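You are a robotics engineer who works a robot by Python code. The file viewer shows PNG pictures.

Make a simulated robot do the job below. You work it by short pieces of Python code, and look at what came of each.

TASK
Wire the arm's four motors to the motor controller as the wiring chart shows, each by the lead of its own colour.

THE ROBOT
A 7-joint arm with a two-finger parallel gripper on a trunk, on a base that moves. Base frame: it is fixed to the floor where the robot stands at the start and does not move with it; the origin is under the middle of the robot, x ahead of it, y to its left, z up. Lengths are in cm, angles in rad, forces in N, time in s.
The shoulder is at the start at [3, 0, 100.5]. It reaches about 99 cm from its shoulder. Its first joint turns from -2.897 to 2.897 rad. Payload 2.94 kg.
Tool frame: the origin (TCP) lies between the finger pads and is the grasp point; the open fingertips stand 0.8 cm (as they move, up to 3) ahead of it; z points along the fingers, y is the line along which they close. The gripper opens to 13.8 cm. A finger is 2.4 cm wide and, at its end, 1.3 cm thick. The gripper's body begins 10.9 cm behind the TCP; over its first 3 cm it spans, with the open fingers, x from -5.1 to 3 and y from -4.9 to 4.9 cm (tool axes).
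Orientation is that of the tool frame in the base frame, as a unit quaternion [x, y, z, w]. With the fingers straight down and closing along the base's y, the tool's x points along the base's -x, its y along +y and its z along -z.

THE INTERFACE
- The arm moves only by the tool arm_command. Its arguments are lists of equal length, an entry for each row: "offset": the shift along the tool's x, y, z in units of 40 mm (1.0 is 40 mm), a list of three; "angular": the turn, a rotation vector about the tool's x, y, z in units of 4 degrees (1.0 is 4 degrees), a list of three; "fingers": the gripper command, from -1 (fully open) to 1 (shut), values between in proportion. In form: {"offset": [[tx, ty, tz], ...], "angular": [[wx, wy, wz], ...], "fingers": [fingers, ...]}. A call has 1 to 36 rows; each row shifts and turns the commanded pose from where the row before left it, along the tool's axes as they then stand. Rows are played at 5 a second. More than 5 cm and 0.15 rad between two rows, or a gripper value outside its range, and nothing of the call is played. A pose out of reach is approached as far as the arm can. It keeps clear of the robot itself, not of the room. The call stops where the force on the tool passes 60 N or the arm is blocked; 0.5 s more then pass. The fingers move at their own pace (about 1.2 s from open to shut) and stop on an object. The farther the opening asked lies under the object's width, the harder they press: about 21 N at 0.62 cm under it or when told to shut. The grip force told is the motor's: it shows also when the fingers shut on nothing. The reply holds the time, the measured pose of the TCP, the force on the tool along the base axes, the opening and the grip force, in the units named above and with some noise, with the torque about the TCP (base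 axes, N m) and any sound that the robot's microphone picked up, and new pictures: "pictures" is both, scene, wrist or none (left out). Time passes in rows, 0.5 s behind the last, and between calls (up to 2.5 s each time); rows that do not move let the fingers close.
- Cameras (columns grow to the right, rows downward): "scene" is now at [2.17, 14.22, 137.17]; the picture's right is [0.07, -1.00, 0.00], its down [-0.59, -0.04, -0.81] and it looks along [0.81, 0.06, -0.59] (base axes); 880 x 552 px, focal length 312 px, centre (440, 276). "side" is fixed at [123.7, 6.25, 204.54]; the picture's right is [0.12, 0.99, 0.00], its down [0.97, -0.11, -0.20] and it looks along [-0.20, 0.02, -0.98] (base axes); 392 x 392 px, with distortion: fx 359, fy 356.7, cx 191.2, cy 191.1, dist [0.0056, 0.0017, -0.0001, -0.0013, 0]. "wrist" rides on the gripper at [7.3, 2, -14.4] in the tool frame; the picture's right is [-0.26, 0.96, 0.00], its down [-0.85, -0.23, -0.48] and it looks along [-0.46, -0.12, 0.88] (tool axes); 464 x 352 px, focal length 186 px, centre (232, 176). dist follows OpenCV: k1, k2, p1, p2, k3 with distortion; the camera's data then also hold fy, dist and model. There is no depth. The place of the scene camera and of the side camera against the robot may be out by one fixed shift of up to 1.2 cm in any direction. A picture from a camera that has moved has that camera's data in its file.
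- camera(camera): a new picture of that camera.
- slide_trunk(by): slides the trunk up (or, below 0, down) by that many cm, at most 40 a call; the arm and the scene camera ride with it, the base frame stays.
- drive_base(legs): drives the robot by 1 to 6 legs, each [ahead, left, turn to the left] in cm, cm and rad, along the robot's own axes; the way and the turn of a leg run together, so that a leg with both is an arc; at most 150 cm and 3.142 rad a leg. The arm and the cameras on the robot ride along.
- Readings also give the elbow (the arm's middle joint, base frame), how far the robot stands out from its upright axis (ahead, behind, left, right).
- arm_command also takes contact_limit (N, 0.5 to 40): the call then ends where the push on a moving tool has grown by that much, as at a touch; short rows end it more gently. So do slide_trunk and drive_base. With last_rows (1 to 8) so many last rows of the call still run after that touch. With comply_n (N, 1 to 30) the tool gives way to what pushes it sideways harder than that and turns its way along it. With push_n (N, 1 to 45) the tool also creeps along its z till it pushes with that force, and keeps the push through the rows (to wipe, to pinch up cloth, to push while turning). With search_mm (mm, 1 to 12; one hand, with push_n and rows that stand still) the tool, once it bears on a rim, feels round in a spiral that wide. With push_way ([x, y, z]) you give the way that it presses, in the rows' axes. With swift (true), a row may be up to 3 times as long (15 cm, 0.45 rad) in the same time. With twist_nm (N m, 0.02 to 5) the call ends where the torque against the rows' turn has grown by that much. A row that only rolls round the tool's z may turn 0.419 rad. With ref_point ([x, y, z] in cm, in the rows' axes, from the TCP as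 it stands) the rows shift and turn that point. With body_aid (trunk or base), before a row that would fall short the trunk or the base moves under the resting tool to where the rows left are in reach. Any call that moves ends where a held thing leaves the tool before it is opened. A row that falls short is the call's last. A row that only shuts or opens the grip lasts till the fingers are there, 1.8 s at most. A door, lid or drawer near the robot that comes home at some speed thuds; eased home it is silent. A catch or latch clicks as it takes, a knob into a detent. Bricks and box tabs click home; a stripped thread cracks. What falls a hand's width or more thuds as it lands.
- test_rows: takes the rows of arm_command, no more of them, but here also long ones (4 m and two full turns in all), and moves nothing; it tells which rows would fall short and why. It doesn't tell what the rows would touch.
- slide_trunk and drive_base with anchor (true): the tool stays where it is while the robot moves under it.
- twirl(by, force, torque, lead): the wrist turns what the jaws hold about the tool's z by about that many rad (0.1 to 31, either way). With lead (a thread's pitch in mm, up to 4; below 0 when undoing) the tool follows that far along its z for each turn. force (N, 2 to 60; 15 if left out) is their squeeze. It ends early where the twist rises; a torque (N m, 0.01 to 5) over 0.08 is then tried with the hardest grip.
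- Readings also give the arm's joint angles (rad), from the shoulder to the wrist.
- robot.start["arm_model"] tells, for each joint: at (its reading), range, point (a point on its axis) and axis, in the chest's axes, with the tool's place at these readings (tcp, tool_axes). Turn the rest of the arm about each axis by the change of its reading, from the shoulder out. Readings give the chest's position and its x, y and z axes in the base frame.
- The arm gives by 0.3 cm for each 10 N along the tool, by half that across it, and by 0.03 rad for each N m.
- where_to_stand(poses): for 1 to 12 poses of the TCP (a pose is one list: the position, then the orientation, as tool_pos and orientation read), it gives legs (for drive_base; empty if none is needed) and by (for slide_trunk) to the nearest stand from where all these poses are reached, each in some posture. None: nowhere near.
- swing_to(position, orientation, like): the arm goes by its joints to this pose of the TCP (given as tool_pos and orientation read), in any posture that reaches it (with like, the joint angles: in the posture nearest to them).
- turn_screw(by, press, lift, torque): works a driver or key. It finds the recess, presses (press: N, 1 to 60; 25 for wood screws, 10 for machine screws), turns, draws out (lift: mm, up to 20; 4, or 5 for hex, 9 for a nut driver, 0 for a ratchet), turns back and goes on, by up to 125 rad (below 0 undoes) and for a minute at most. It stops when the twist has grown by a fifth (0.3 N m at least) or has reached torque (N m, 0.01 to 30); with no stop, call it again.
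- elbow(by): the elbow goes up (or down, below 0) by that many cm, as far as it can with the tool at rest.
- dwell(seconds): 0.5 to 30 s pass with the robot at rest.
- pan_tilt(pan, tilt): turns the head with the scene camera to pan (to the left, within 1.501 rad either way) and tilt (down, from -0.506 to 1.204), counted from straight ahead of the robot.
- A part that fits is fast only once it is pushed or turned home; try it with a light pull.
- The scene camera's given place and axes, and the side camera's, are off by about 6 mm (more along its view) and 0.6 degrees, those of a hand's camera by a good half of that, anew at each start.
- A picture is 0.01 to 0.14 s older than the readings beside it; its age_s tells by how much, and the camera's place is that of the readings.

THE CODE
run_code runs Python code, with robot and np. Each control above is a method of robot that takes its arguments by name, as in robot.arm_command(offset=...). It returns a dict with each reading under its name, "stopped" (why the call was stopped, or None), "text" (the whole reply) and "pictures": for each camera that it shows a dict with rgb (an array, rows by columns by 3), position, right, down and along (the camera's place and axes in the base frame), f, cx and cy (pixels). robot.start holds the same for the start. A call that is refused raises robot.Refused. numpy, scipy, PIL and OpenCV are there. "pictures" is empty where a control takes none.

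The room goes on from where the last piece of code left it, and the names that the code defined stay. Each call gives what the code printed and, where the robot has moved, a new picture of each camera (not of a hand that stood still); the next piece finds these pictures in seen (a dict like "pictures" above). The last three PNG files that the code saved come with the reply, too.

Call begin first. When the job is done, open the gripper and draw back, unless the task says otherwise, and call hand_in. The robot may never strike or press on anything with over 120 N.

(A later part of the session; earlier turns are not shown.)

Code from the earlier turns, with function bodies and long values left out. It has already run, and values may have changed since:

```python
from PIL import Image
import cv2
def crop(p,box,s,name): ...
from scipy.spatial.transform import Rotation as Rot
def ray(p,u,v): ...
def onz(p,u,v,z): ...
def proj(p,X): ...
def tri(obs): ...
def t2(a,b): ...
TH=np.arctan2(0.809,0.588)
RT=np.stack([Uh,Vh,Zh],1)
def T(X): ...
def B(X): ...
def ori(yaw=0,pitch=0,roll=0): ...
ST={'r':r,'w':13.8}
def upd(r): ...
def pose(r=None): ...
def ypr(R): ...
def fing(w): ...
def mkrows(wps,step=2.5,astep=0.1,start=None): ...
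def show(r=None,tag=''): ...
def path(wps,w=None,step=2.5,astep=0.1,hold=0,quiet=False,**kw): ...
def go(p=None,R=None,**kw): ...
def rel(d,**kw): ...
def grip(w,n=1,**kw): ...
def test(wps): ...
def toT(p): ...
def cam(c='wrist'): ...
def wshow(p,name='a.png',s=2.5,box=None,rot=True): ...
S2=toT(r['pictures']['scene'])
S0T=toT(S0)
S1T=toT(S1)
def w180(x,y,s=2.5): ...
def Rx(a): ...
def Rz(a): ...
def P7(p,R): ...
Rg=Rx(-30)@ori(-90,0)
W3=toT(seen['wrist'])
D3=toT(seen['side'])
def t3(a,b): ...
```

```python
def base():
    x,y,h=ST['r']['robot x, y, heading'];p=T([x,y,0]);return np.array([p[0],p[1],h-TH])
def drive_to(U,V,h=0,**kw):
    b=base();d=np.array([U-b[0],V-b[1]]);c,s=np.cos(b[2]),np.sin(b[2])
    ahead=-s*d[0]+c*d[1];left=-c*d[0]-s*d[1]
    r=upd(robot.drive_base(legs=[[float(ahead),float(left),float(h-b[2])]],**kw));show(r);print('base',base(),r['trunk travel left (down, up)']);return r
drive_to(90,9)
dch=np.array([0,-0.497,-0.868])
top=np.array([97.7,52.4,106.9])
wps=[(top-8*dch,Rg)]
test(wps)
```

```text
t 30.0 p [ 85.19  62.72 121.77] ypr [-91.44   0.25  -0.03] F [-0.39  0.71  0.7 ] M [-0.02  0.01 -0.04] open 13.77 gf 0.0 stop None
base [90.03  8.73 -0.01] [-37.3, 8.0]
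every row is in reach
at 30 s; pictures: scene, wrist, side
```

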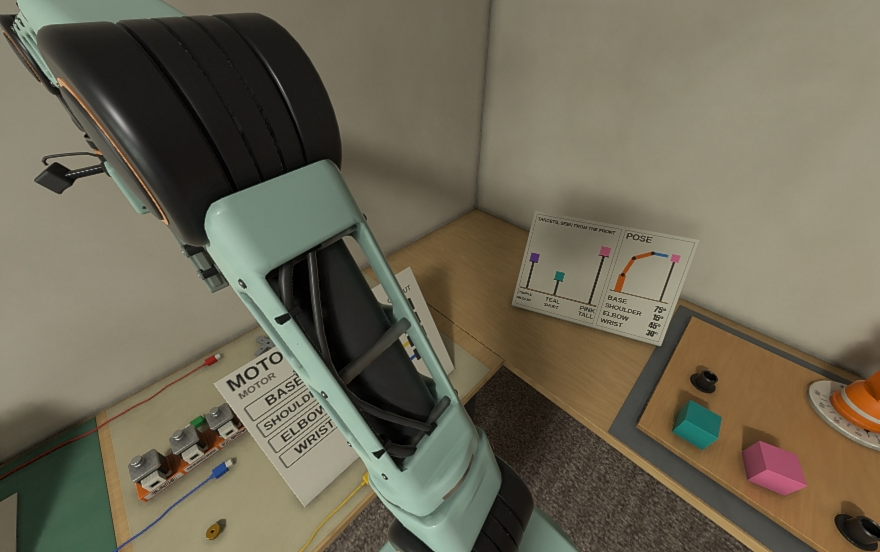

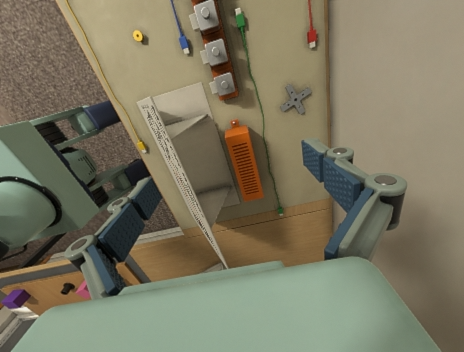

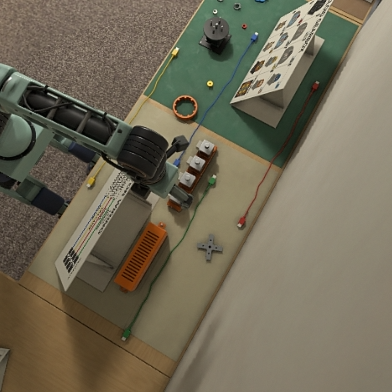

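```python
W4=toT(seen['wrist'])
path([(top-7*dch,Rg)],w=6,hold=3)
print(ST['r']['joint angles'])
W5=cam()
def wdraw(p,pts,name='a.png',s=2.5,box=None,rot=True,lines=()):
    box=box or (0,0,p['rgb'].shape[1],p['rgb'].shape[0])
    im=np.array(Image.fromarray(p['rgb']).crop(box).resize((int((box[2]-box[0])*s),int((box[3]-box[1])*s)),Image.BICUBIC))
    f=lambda X:tuple(np.round((proj(p,X)-box[:2])*s).astype(int).tolist())
    for X in pts: cv2.drawMarker(im,f(X),(255,0,255),cv2.MARKER_CROSS,10,1)
    for a,b in lines: cv2.line(im,f(a),f(b),(0,255,255),1)
    im=Image.fromarray(im)
    if rot: im=im.rotate(180)
    im.save(name)
wdraw(W5,[top,pose()[0],[77,52.4,106.9],[118.4,52.3,106.9],[77,37.7,81],[118.5,37.6,81]],lines=[([85,52.4,106.9],[118.4,52.3,106.9])])
```

```text
t 32.1 p [ 97.81  55.97 113.05] ypr [-89.86   0.11 -29.67] F [-0.8  -0.09 -0.3 ] M [-0.02 -0.03  0.  ] open 5.99 gf 0.0 stop None
    ['mean force: [-0.02, -0.23, -0.58]', "joints allow a turn about the tool's z of: [2.094, -4.887]"]
[0.033, 0.618, -0.157, 1.229, -0.003, 1.812, 1.382]
at 32 s; pictures: scene, wrist, side, a.png
```

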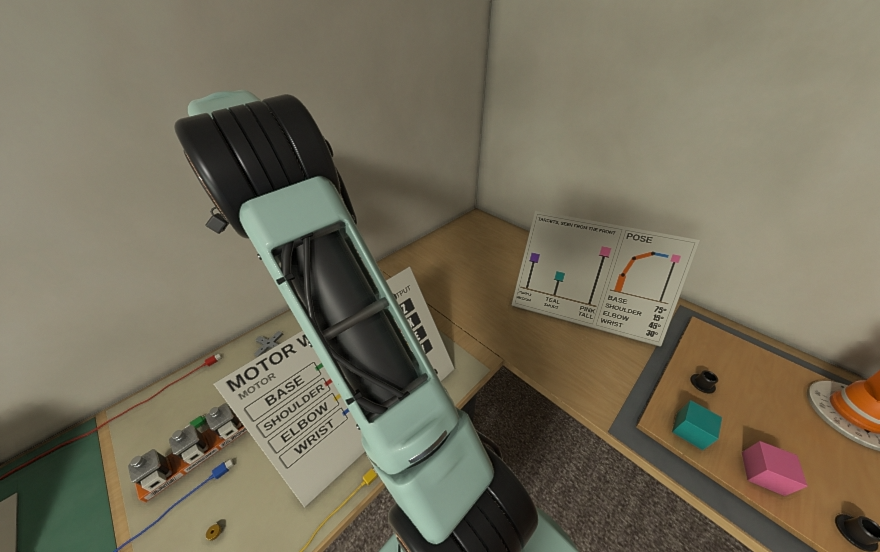

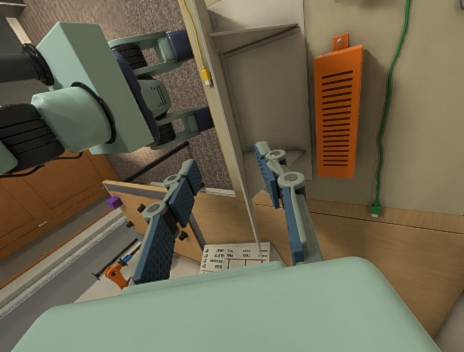

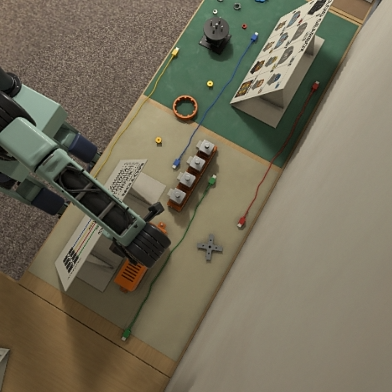

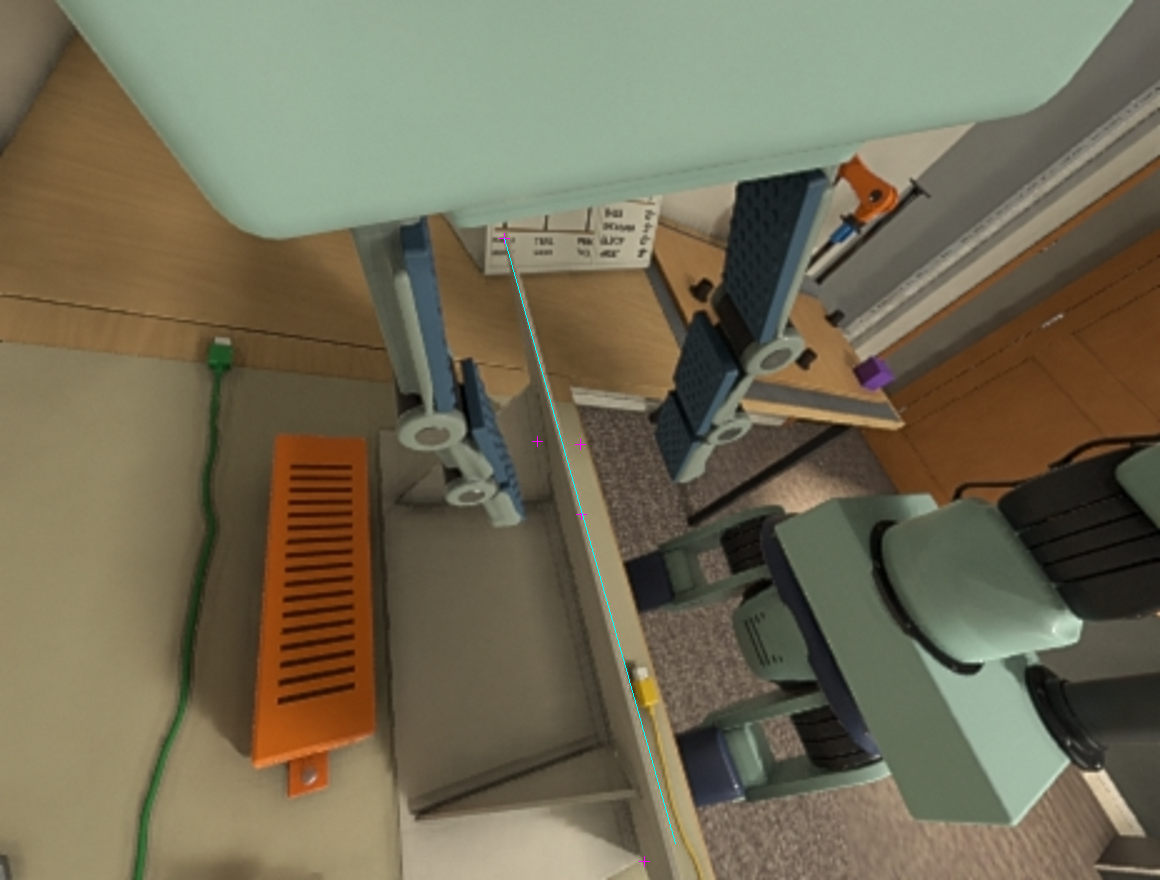

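```python
nch=np.array([0,0.868,-0.497])
pg=top+0.2*nch+1.5*dch
go(pg,Rg,step=1.0,contact_limit=5,hold=0)
grip(2.0,n=3)
grip(0,n=5)
W6=cam();wshow(W6)
```

```text
t 35.9 p [ 97.56  51.64 105.48] ypr [-89.87  -0.23 -30.16] F [ 0.98 -0.15  0.2 ] M [-0.02  0.01  0.  ] open 5.99 gf 0.0 stop None
    ["joints allow a turn about the tool's z of: [2.443, -5.236]"]
 t 37.0 p [ 97.57  51.63 105.49] ypr [-89.97  -0.05 -30.25] F [0.8  0.09 0.1 ] M [-0.01  0.01 -0.01] open 2.0 gf 0.1 stop None
    ['mean force: [0.0, 0.06, 0.15]', "joints allow a turn about the tool's z of: [2.443, -5.236]"]
 t 38.6 p [ 97.58  51.62 105.43] ypr [-89.94   0.05 -30.22] F [0.1 0.2 0. ] M [ 0.05 -0.05 -0.05] open 0.31 gf 18.6 stop None
    ['mean force: [-0.31, 0.16, -0.28]', "joints allow a turn about the tool's z of: [2.443, -5.236]"]
at 39 s; pictures: scene, wrist, side, a.png
```

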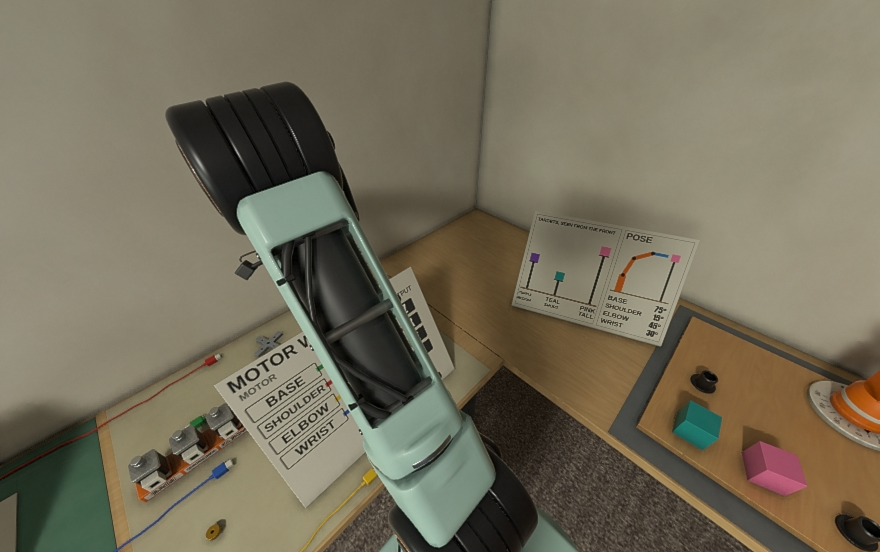

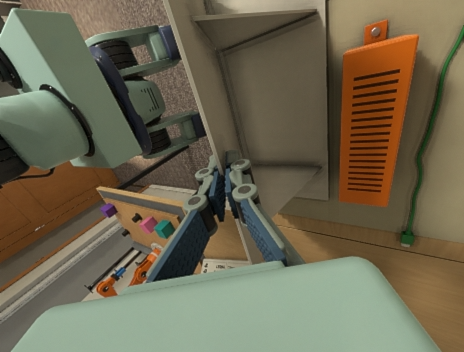

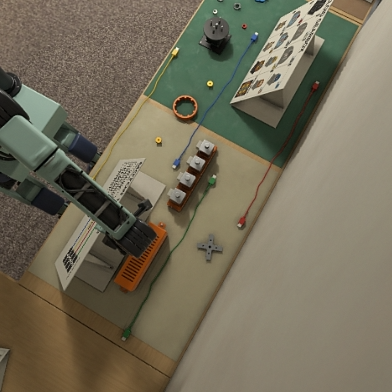

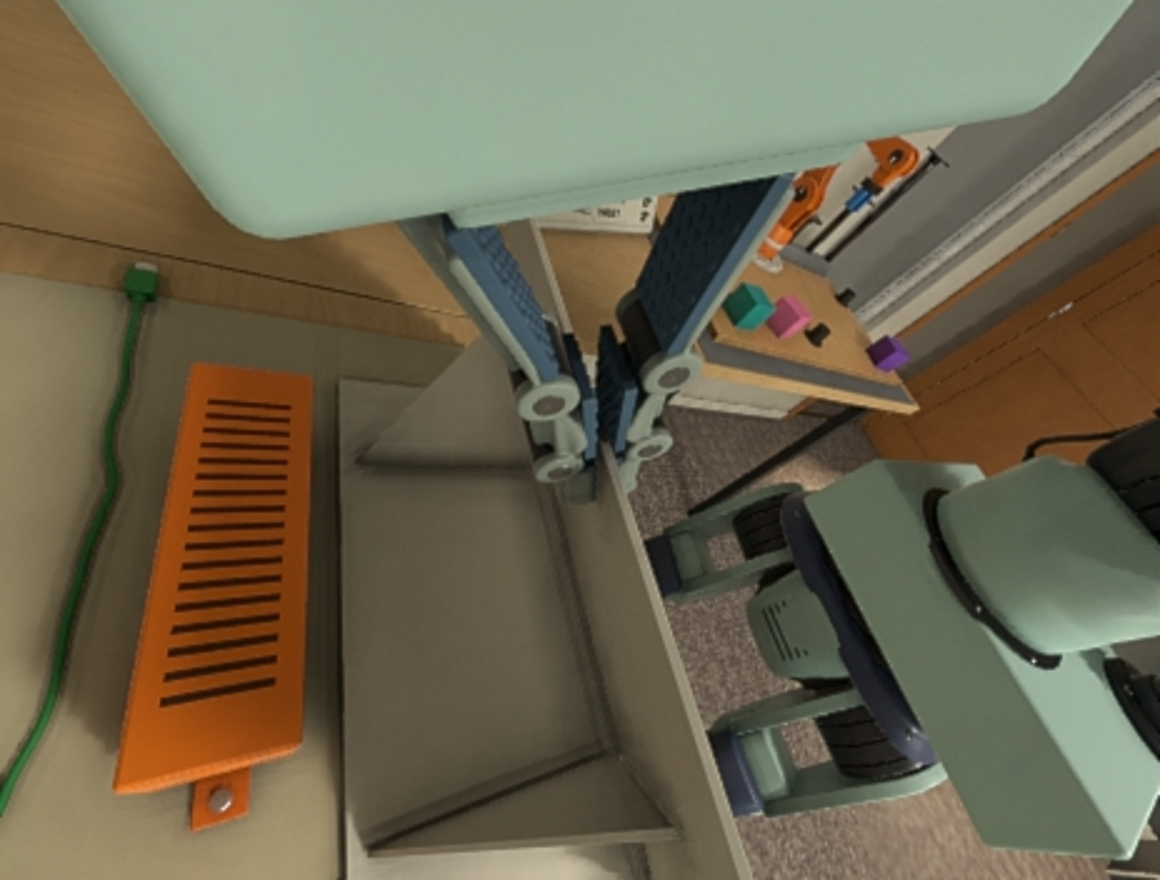

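```python
CH_P,CH_R=pose()
rel([0,-0.3,2],step=0.4,contact_limit=10)
r=upd(robot.dwell(seconds=1));show()
W7=cam();wshow(W7)
```

```text
t 41.0 p [ 97.62  51.37 107.49] ypr [-89.95   0.02 -30.11] F [ 1.24 -0.34 -2.8 ] M [ 0.15 -0.   -0.02] open 0.28 gf 18.1 stop None
    ["joints allow a turn about the tool's z of: [2.443, -5.236]"]
 t 42.0 p [ 97.63  51.39 107.5 ] ypr [-89.97  -0.16 -29.91] F [-0.21  0.96 -3.8 ] M [0.16 0.02 0.01] open 0.28 gf 18.1 stop None
    ['mean force: [-0.16, -0.01, -2.49]']
at 42 s; pictures: scene, wrist, side, a.png
```

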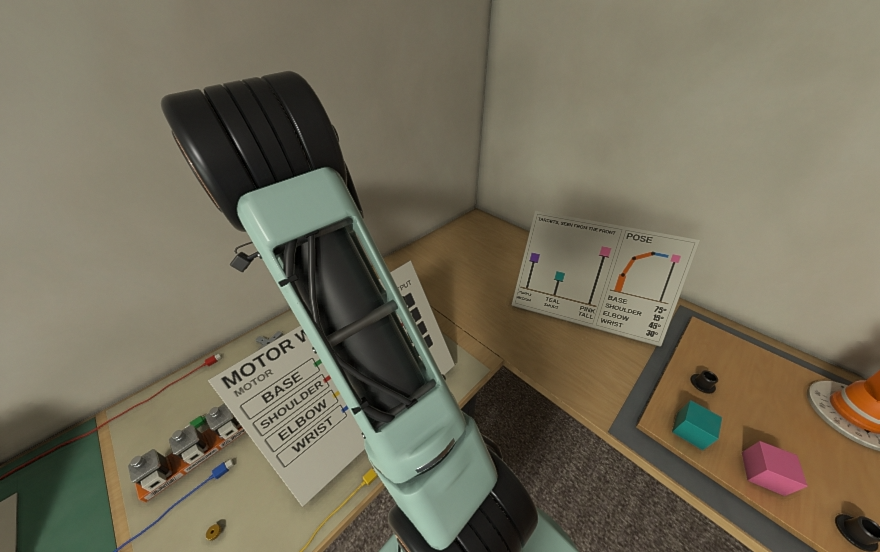

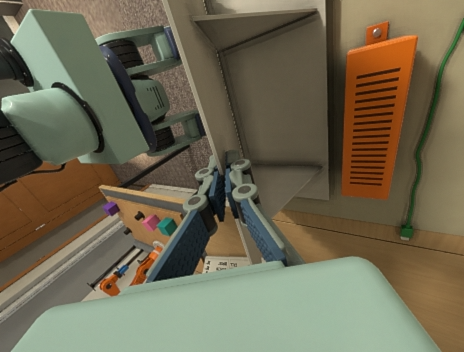

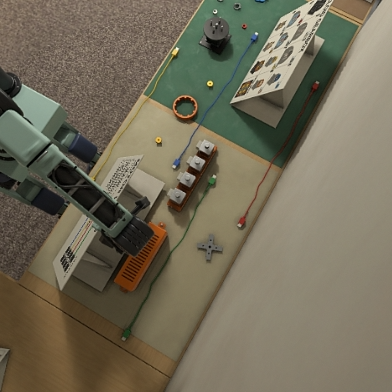

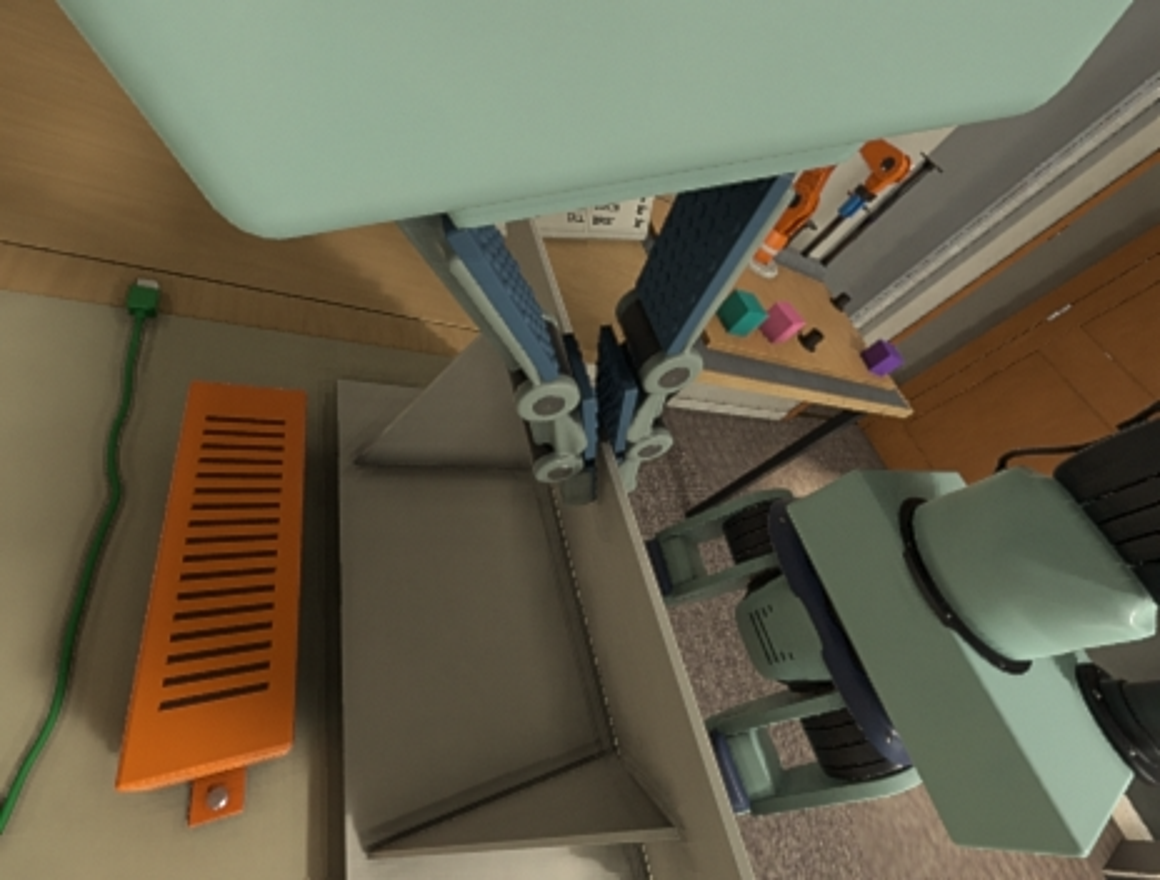

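```python
z0=CH_P[2]
wps=[([97.6,49.5,z0+11],CH_R),([116,48,z0+11],CH_R),([117,48,z0+11],Rz(90)@CH_R),([130.5,36,z0+6],Rz(90)@CH_R)]
rr=test(wps)
if 'every row' in rr['text']:
    path(wps[:3],step=1.5,astep=0.05,hold=2)
    print(ST['r']['joint angles'])
```

```text
every row is in reach
 t 46.6 p [114.77  48.04 116.4 ] ypr [-89.93   0.23 -30.77] F [-0.22 -0.04  0.  ] M [-0.03  0.02 -0.01] open 0.0 gf 16.7 stop stopped in row 21: the held thing left the tool; the commanded pose is now the measured one
    ["joints allow a turn about the tool's z of: [2.618, -4.538]", 'heard: thud', 'stopped in row 21: the held thing left the tool; the commanded pose is now the measured one']
[0.274, 0.546, -0.283, 1.269, -0.136, 1.805, 1.016]
at 47 s; pictures: scene, wrist, side
```

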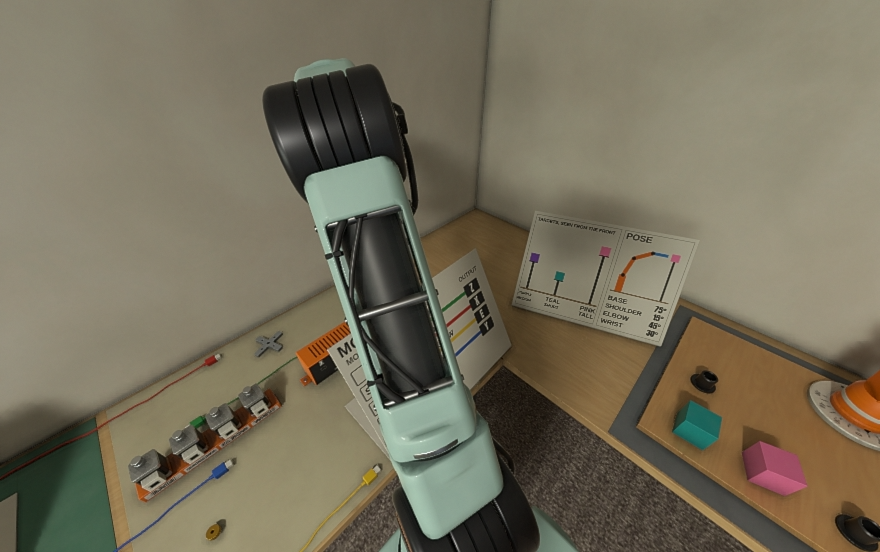

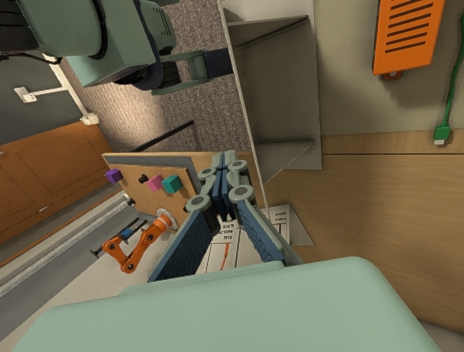

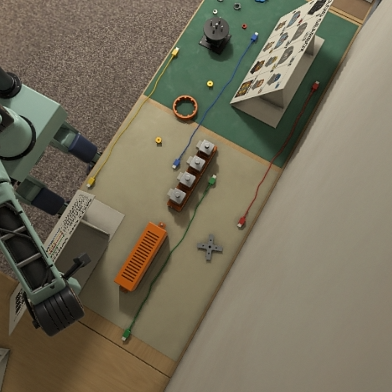

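```python
W8=toT(seen['wrist']);S8=toT(seen['scene']);D8=toT(seen['side'])
wshow(W8,'a.png');crop(D8,(0,160,200,360),5,'b.png');crop(S8,(280,220,580,520),3.5,'c.png')
```

```text
at 47 s; pictures: a.png, b.png, c.png
```

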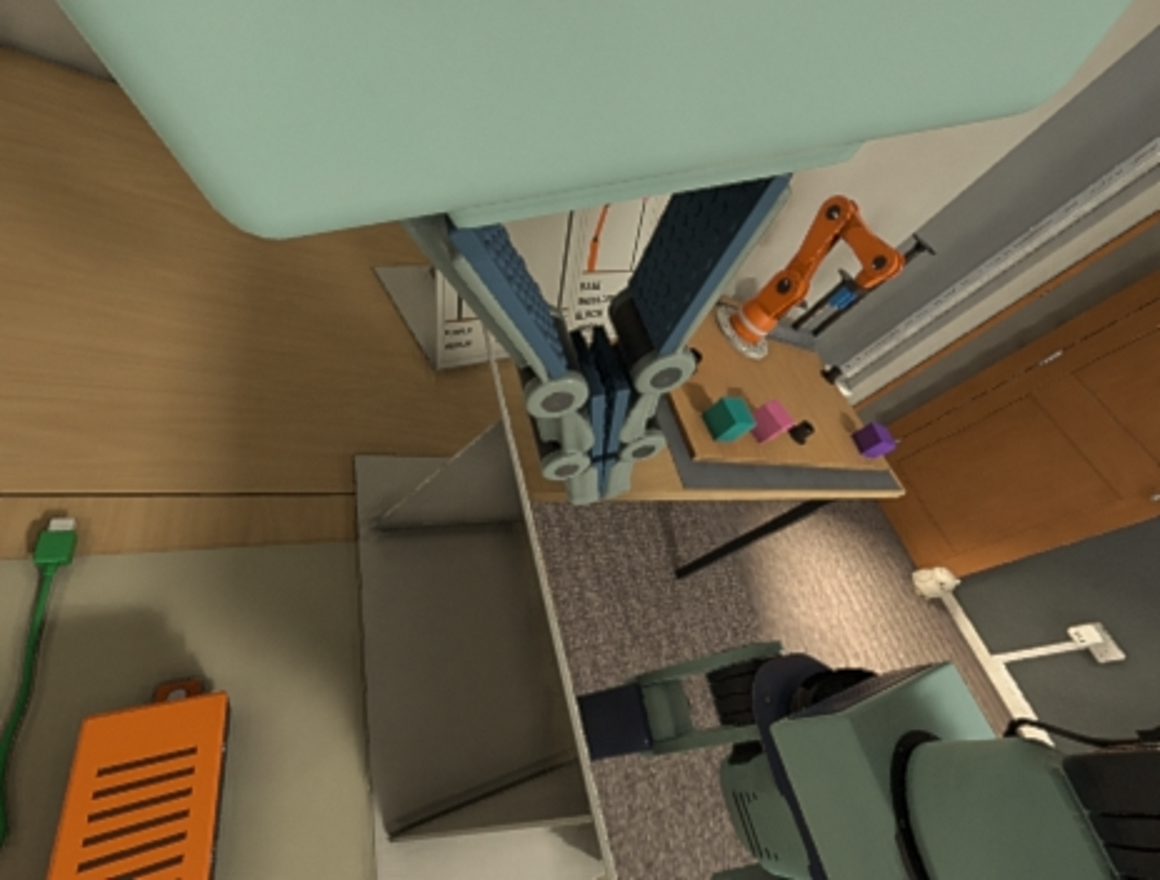

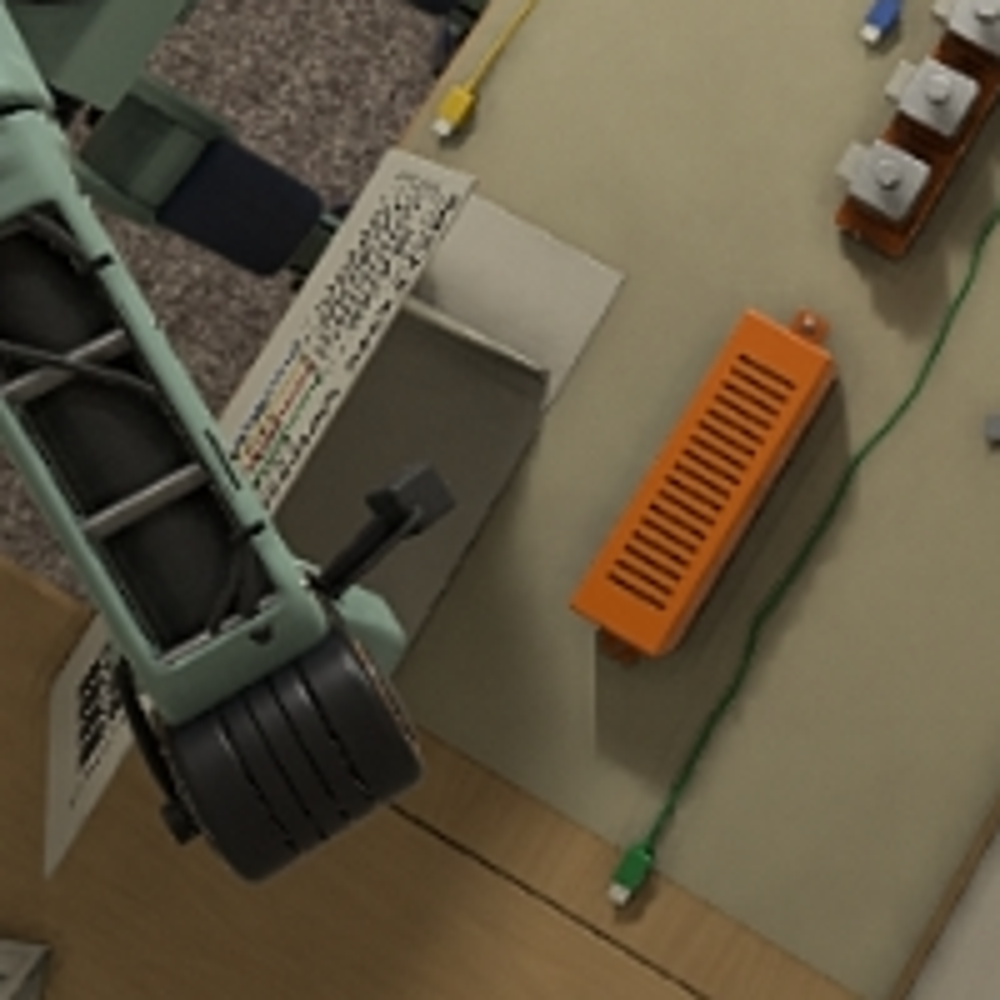

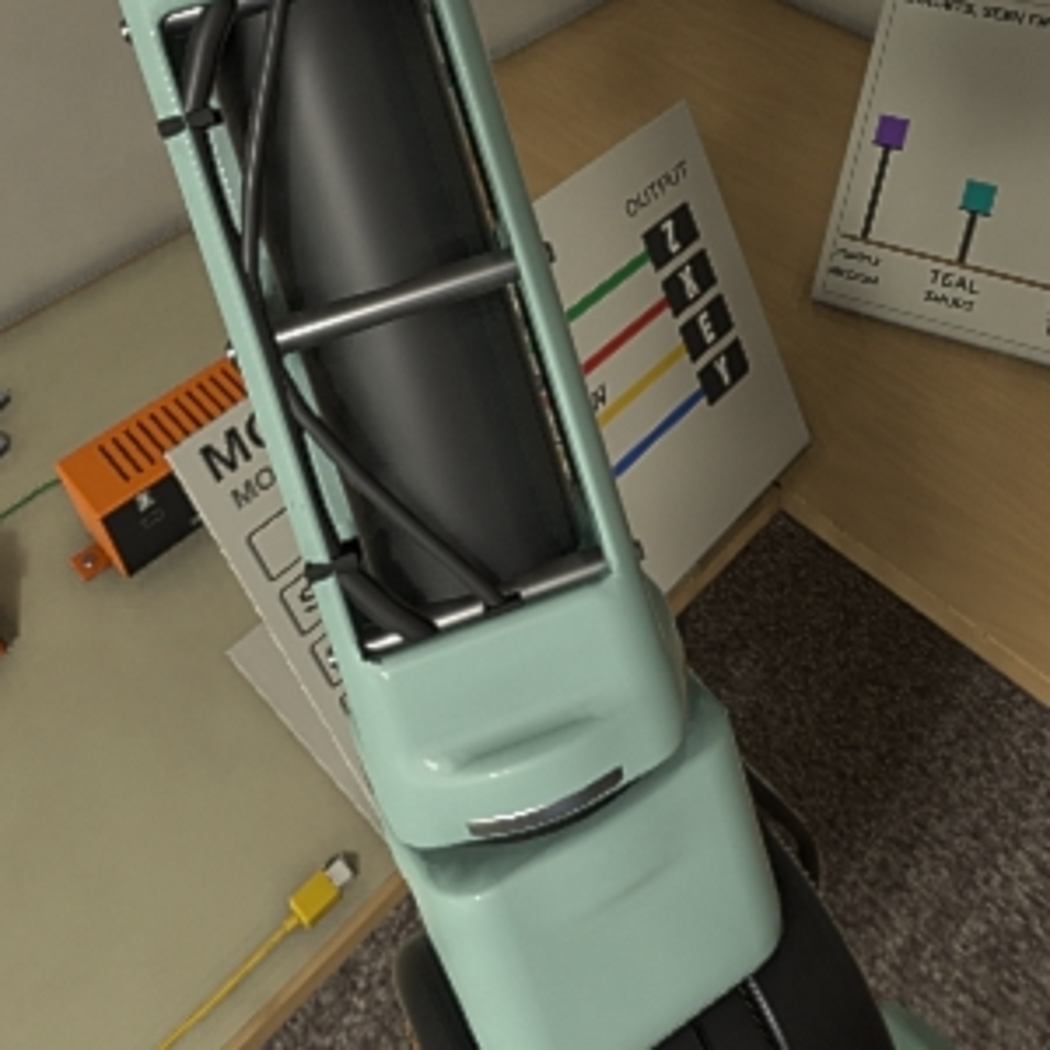

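```python
def s8(x,y): return (S8,280+x/3.5,220+y/3.5)
def d8(x,y): return (D8,x/5,160+y/5)
print('TL',tri([s8(165,452),d8(474,178)]))
print('TR',tri([s8(682,100),d8(46,878)]))
print('BR',tri([s8(810,440),d8(50,685)]))
print('footBL',tri([s8(228,653),d8(625,275)]))
print('BL',onz(*d8(388,149),81.1))
print('footBR',onz(W8,*w180(356,457),81.1))
for a in [(493,365),(612,870)]: print(onz(W8,*w180(*a),106.9))
```

```text
TL (array([ 93.4 ,  44.97, 106.51]), [[-3.0, 1.4], [-1.4, 1.3]])
TR (array([134.98,  45.64, 106.48]), [[-1.1, 0.6], [-1.3, 0.6]])
BR (array([134.94,  30.59,  81.38]), [[-1.5, 0.8], [-1.5, 0.7]])
footBL (array([93.43, 49.07, 80.36]), [[-3.2, 1.8], [-1.6, 1.6]])
BL [93.17 30.25 81.1 ]
footBR [135.25  49.53  81.1 ]
[127.12  45.57 106.9 ]
[101.6   45.43 106.9 ]
at 47 s; pictures: none, as the robot has not moved
```

```python
top2=np.array([114.3,45.5,106.9])
Rg=Rx(-29.8)@ori(-90,0)
go(top2-7*dch,Rg,w=6,hold=3)
W9=cam()
wdraw(W9,[top2,pose()[0]],lines=[([101,45.45,106.9],[135,45.6,106.9])])
```

```text
t 48.1 p [114.43  49.   113.13] ypr [-89.91  -0.1  -29.74] F [-0.1  0.3  0.9] M [-0.01  0.02  0.01] open 5.97 gf 0.1 stop None
    ['mean force: [0.01, 0.06, -0.16]', "joints allow a turn about the tool's z of: [2.618, -4.538]"]
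at 48 s; pictures: scene, wrist, side, a.png
```

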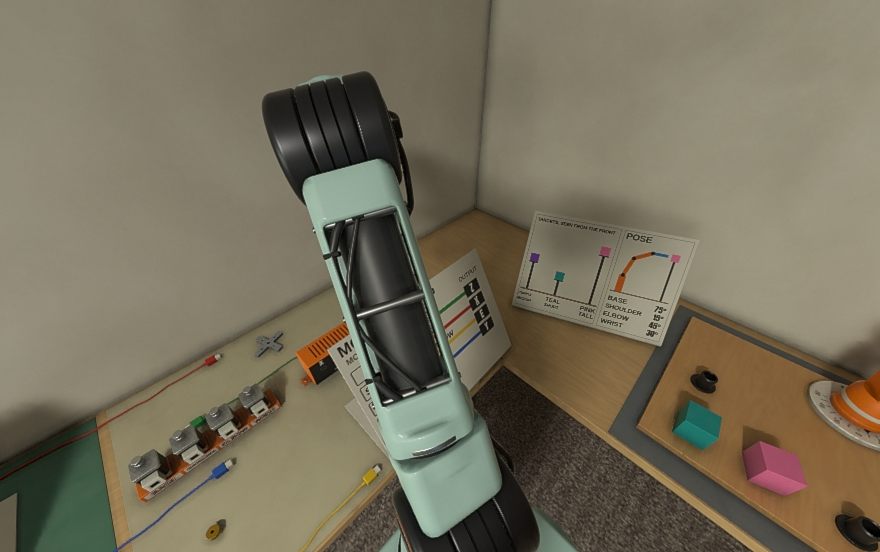

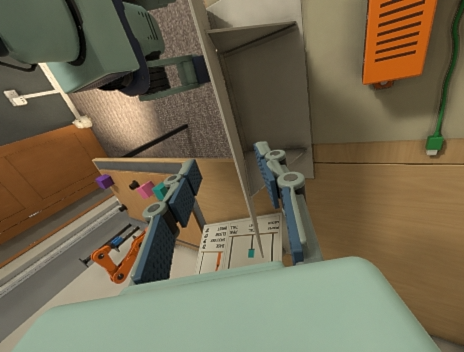

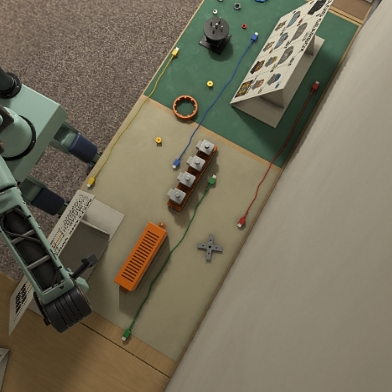

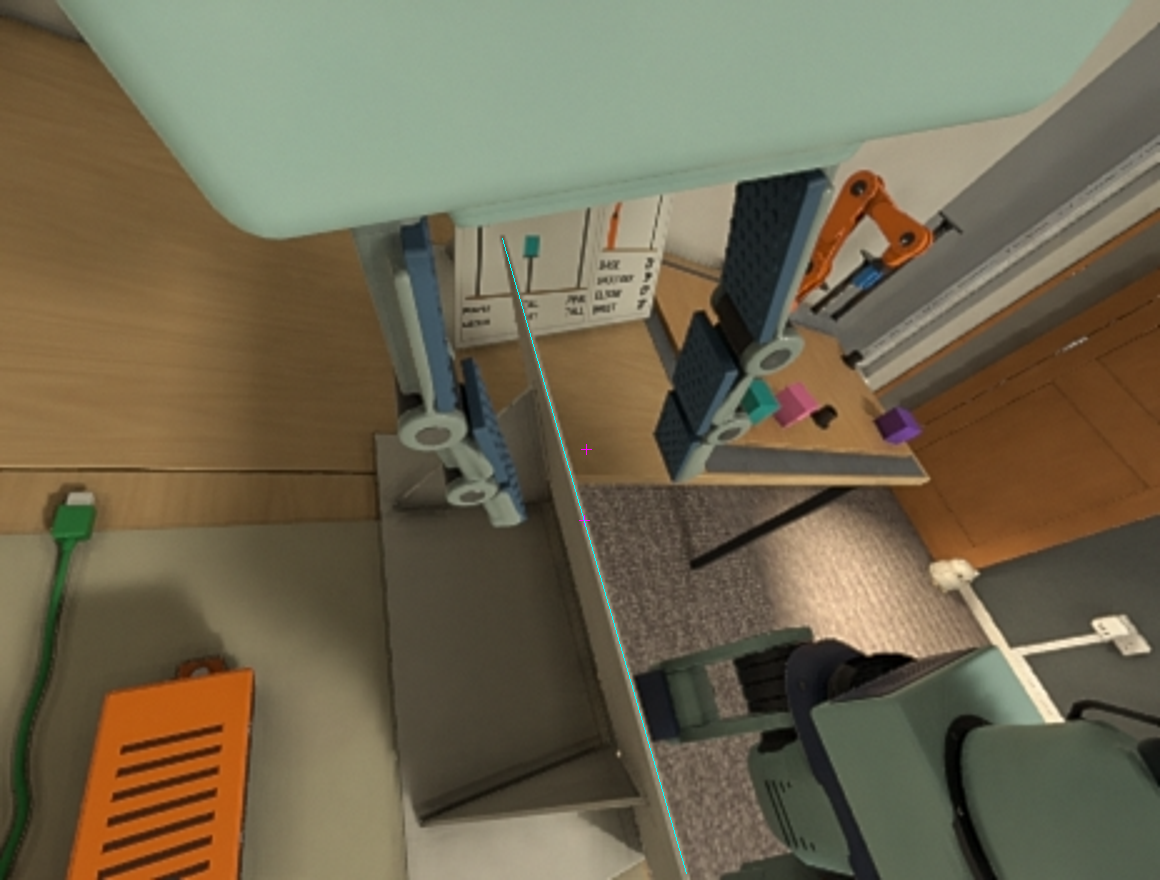

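```python
pg=top2+0.1*nch+4.5*dch
go(pg,Rg,step=1.0,contact_limit=5)
grip(2.0,n=3)
grip(0,n=6)
CH2_P,CH2_R=pose()
Wa=cam()
rel([0,0,0.6],step=0.3)
r=upd(robot.dwell(seconds=1));show()
Wb=cam()
r=upd(robot.dwell(seconds=6));show()
Wc=cam()
im=np.hstack([W['rgb'][:260,150:340] for W in (Wa,Wb,Wc)]);Image.fromarray(im).resize((570*3,260*3),Image.BICUBIC).save('a.png')
print(robot.camera(camera='wrist')['text'])
```

```text
t 53.3 p [114.32  43.5  102.9 ] ypr [-89.91  -0.1  -29.74] F [-0.02  1.22 -0.6 ] M [-0.03  0.02  0.01] open 5.97 gf 0.0 stop None
    ["joints allow a turn about the tool's z of: [2.967, -4.887]"]
 t 54.5 p [114.32  43.48 102.87] ypr [-89.91  -0.1  -29.74] F [-0.99  0.51 -0.6 ] M [ 0.01 -0.01 -0.01] open 1.97 gf 0.0 stop None
    ['mean force: [0.0, -0.32, -0.09]', "joints allow a turn about the tool's z of: [2.967, -4.887]"]
 t 56.3 p [114.37  43.45 102.93] ypr [-89.94  -0.21 -29.77] F [ 0.34 -0.13  1.  ] M [0.04 0.04 0.01] open 0.31 gf 17.9 stop None
    ['mean force: [0.42, -0.16, -0.23]', "joints allow a turn about the tool's z of: [2.967, -4.887]"]
 t 57.3 p [114.29  43.37 103.61] ypr [-89.92  -0.14 -29.64] F [ 0.1   1.06 -1.8 ] M [0.1  0.03 0.02] open 0.27 gf 18.2 stop None
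    ["joints allow a turn about the tool's z of: [2.967, -4.887]"]
 t 58.3 p [114.29  43.37 103.6 ] ypr [-89.92  -0.14 -29.64] F [ 0.26 -0.18 -2.9 ] M [0.12 0.   0.01] open 0.27 gf 18.3 stop None
    ['mean force: [-0.36, 0.23, -2.72]']
 t 64.3 p [114.29  43.37 103.6 ] ypr [-89.92  -0.14 -29.64] F [ 0.04  0.28 -3.3 ] M [0.12 0.   0.01] open 0.27 gf 18.3 stop None
    ['mean force: [-0.05, -0.02, -2.72]']
taken
at 64 s; pictures: scene, wrist, side, a.png
```

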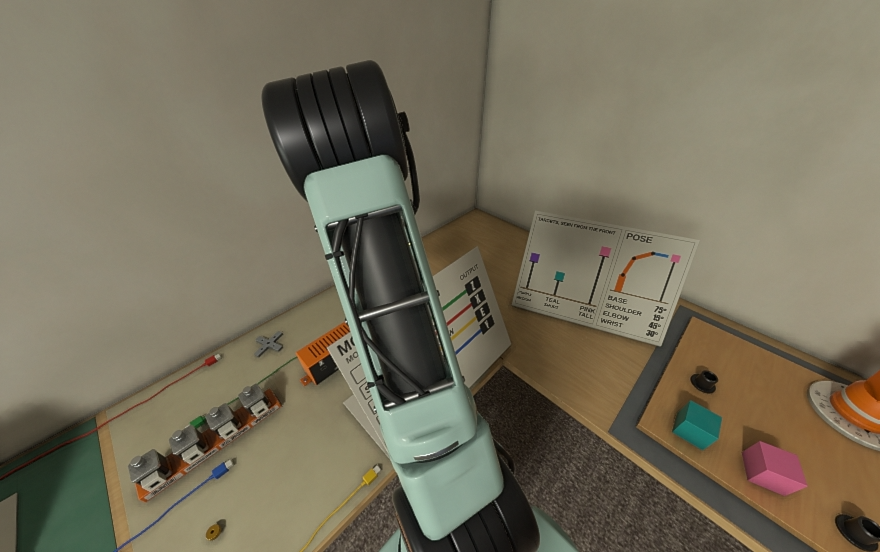

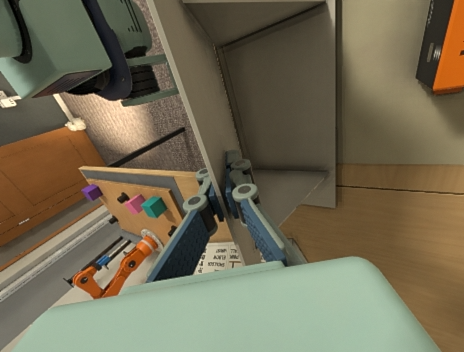

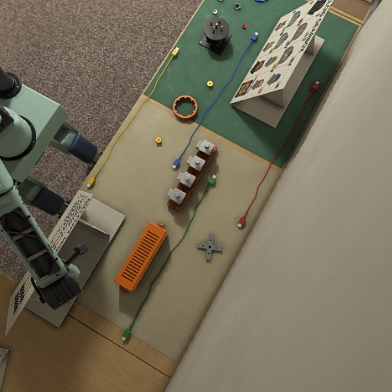

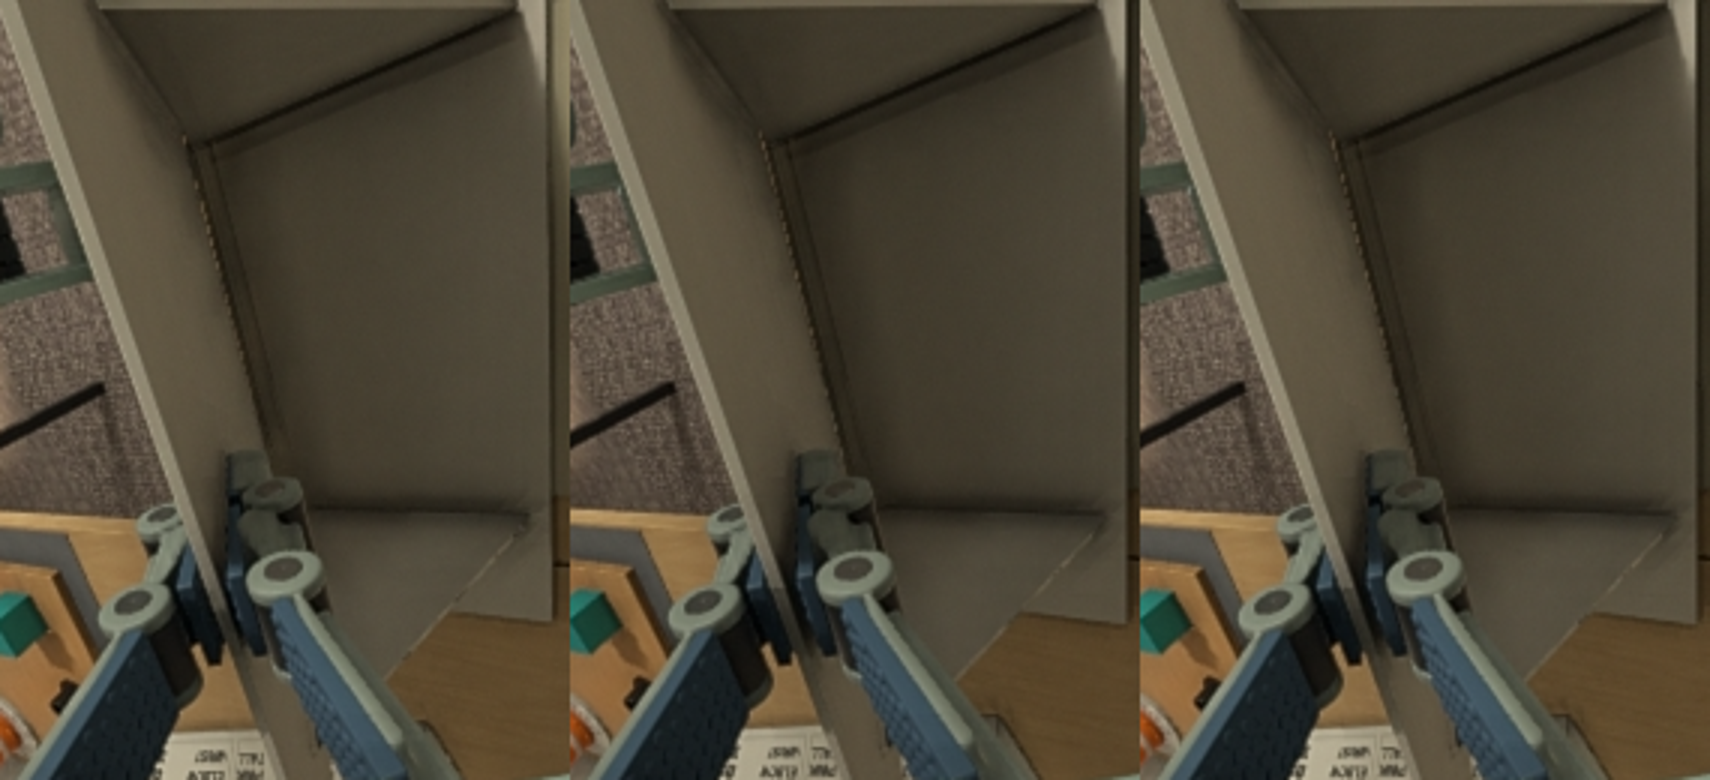

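```python
def polyd(A,Bp):
    def dens(P):
        P=np.array(P,float);return np.vstack([np.linspace(P[i],P[(i+1)%len(P)],60) for i in range(len(P))])
    a,b=dens(A),dens(Bp);return np.min(np.linalg.norm(a[:,None]-b[None],axis=2))
obs={'ctrl':[(89,59),(117.5,59),(117.5,66.5),(89,66.5)],'pose':[(148.5,39.4),(164.8,.7),(182,8),(166.3,46.7)],'green':[(123,69),(128,69),(128,71),(123,71)],'yel':[(86,31.5),(91,31.5),(91,34),(86,34)],'chest':[(74,0),(107,0),(107,20),(74,20)]}
keys=np.array([(114.3,43.4,0),(120,45,8),(125,43.5,45),(130.5,39,75),(132.3,36,90)])
for s in np.arange(0,4.01,.5):
    k=np.array([np.interp(s,range(5),keys[:,i]) for i in range(3)])
    M=Rz(k[2])[:2,:2];P=np.array([(-21,-13),(21,-13),(21,6),(-21,6)])@M.T+k[:2]
    print(k,'com',M@[0,-4.5]+k[:2],{n:round(polyd(P,o),1) for n,o in obs.items()})
zc=CH2_P[2]+0.7
cw=[([k[0],k[1],zc],Rz(k[2])@CH2_R) for k in keys]
rr=test(cw[1:])
path(cw[1:3],step=0.6,astep=0.03,hold=2,contact_limit=6)
print(ST['r']['joint angles'])
```

```text
[114.3  43.4   0. ] com [114.3  38.9] {'ctrl': np.float64(9.6), 'pose': np.float64(13.2), 'green': np.float64(19.6), 'yel': np.float64(2.3), 'chest': np.float64(10.4)}
[117.15  44.2    4.  ] com [117.46  39.71] {'ctrl': np.float64(8.7), 'pose': np.float64(9.9), 'green': np.float64(18.0), 'yel': np.float64(5.8), 'chest': np.float64(9.8)}
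[120.  45.   8.] com [120.63  40.54] {'ctrl': np.float64(8.2), 'pose': np.float64(6.4), 'green': np.float64(16.7), 'yel': np.float64(9.2), 'chest': np.float64(9.2)}
[122.5   44.25  26.5 ] com [124.51  40.22] {'ctrl': np.float64(9.4), 'pose': np.float64(2.9), 'green': np.float64(13.7), 'yel': np.float64(11.8), 'chest': np.float64(4.1)}
[125.   43.5  45. ] com [128.18  40.32] {'ctrl': np.float64(10.3), 'pose': np.float64(6.5), 'green': np.float64(9.9), 'yel': np.float64(14.9), 'chest': np.float64(8.3)}
[127.75  41.25  60.  ] com [131.65  39.  ] {'ctrl': np.float64(11.8), 'pose': np.float64(5.9), 'green': np.float64(8.3), 'yel': np.float64(21.7), 'chest': np.float64(7.9)}
[130.5  39.   75. ] com [134.85  37.84] {'ctrl': np.float64(11.7), 'pose': np.float64(4.3), 'green': np.float64(8.4), 'yel': np.float64(30.2), 'chest': np.float64(12.3)}
[131.4  37.5  82.5] com [135.86  36.91] {'ctrl': np.float64(10.6), 'pose': np.float64(3.7), 'green': np.float64(9.9), 'yel': np.float64(33.3), 'chest': np.float64(15.7)}
[132.3  36.   90. ] com [136.8  36. ] {'ctrl': np.float64(9.0), 'pose': np.float64(3.2), 'green': np.float64(12.0), 'yel': np.float64(35.3), 'chest': np.float64(19.3)}
every row is in reach
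 t 71.8 p [125.04  43.4  103.41] ypr [-45.15  -0.24 -30.09] F [-0.35  0.49 -2.6 ] M [ 0.07  0.06 -0.01] open 0.27 gf 18.4 stop None
    ['mean force: [0.04, 0.03, -2.74]', "joints allow a turn about the tool's z of: [3.84, -3.665]"]
[0.347, 0.471, -0.251, 1.778, -0.459, 1.07, 0.461]
at 72 s; pictures: scene, wrist, side
```

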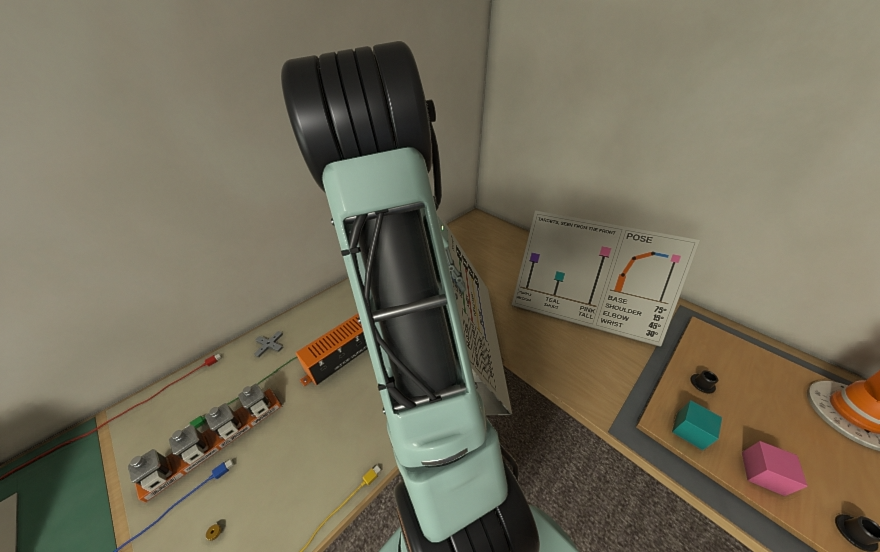

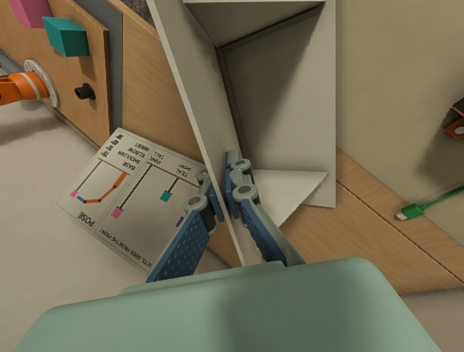

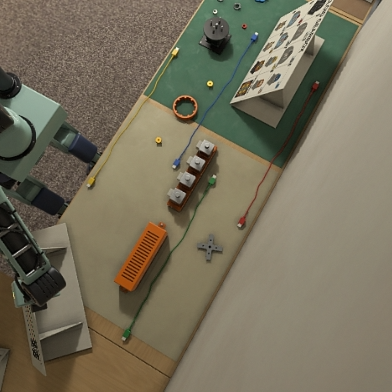

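```python
path(cw[3:],step=0.6,astep=0.03,hold=2,contact_limit=6)
print(ST['r']['joint angles'])
if not ST['r']['stopped']:
    rel([0,0,-1.0],step=0.15,contact_limit=3)
    r=upd(robot.dwell(seconds=1));show()
```

```text
t 77.7 p [132.16  36.26 103.8 ] ypr [ -0.    -0.18 -29.95] F [-0.4   0.21 -2.7 ] M [-0.04  0.11 -0.02] open 0.27 gf 18.8 stop None
    ['mean force: [0.04, 0.03, -3.38]', "joints allow a turn about the tool's z of: [4.887, -2.793]"]
[0.628, 0.208, -0.253, 2.159, -0.667, 0.459, -0.312]
 t 79.5 p [132.39  36.08 102.87] ypr [ -0.    -0.18 -29.95] F [ 0.07  0.92 -3.4 ] M [-0.02  0.08  0.  ] open 0.27 gf 18.6 stop None
    ["joints allow a turn about the tool's z of: [4.887, -2.967]"]
 t 80.5 p [132.37  36.09 102.86] ypr [ -0.    -0.18 -29.95] F [ 0.47  0.71 -2.6 ] M [-0.01  0.08 -0.02] open 0.27 gf 18.6 stop None
    ['mean force: [-0.14, 0.06, -2.8]']
at 81 s; pictures: scene, wrist, side
```

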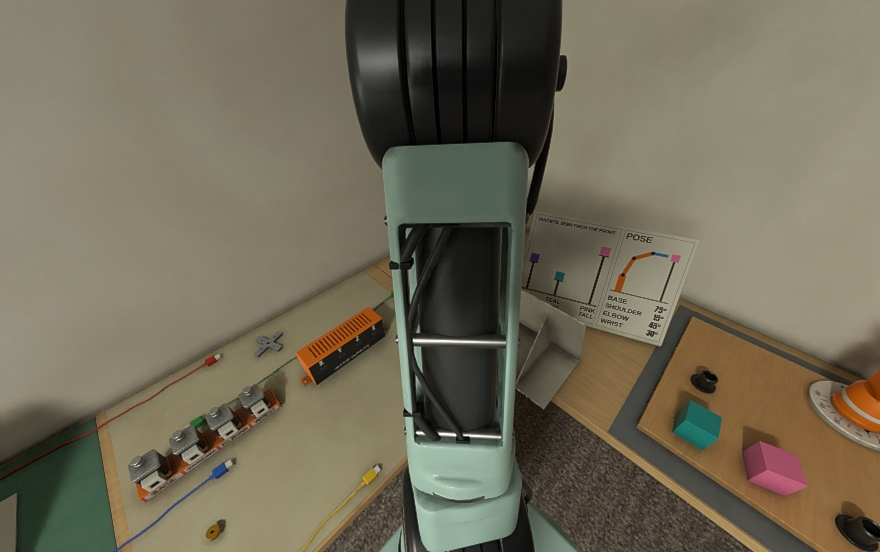

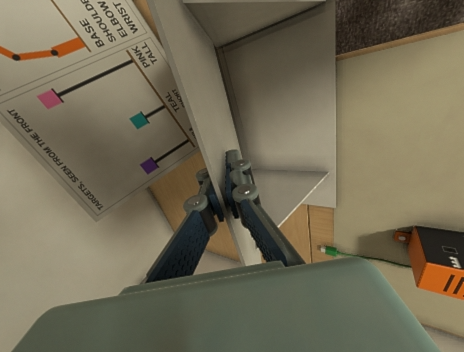

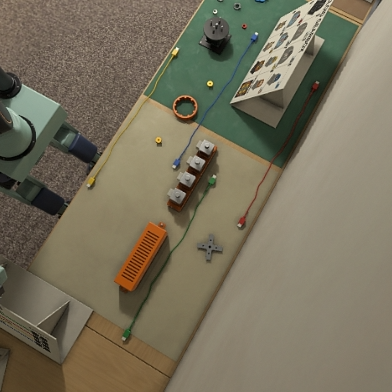

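```python
def mf(r=None):
    r=r or ST['r'];return T(r['mean force'])
for i in range(6):
    r=rel([0,0,-0.15],hold=4,quiet=True);print(pose()[0],mf())
    if mf()[2]>-0.8: break
```

```text
[132.32  36.17 102.73] [-0.34  0.28 -1.18]
[132.24  36.11 102.67] [-0.59  0.35  0.14]
at 83 s; pictures: scene, wrist, side
```

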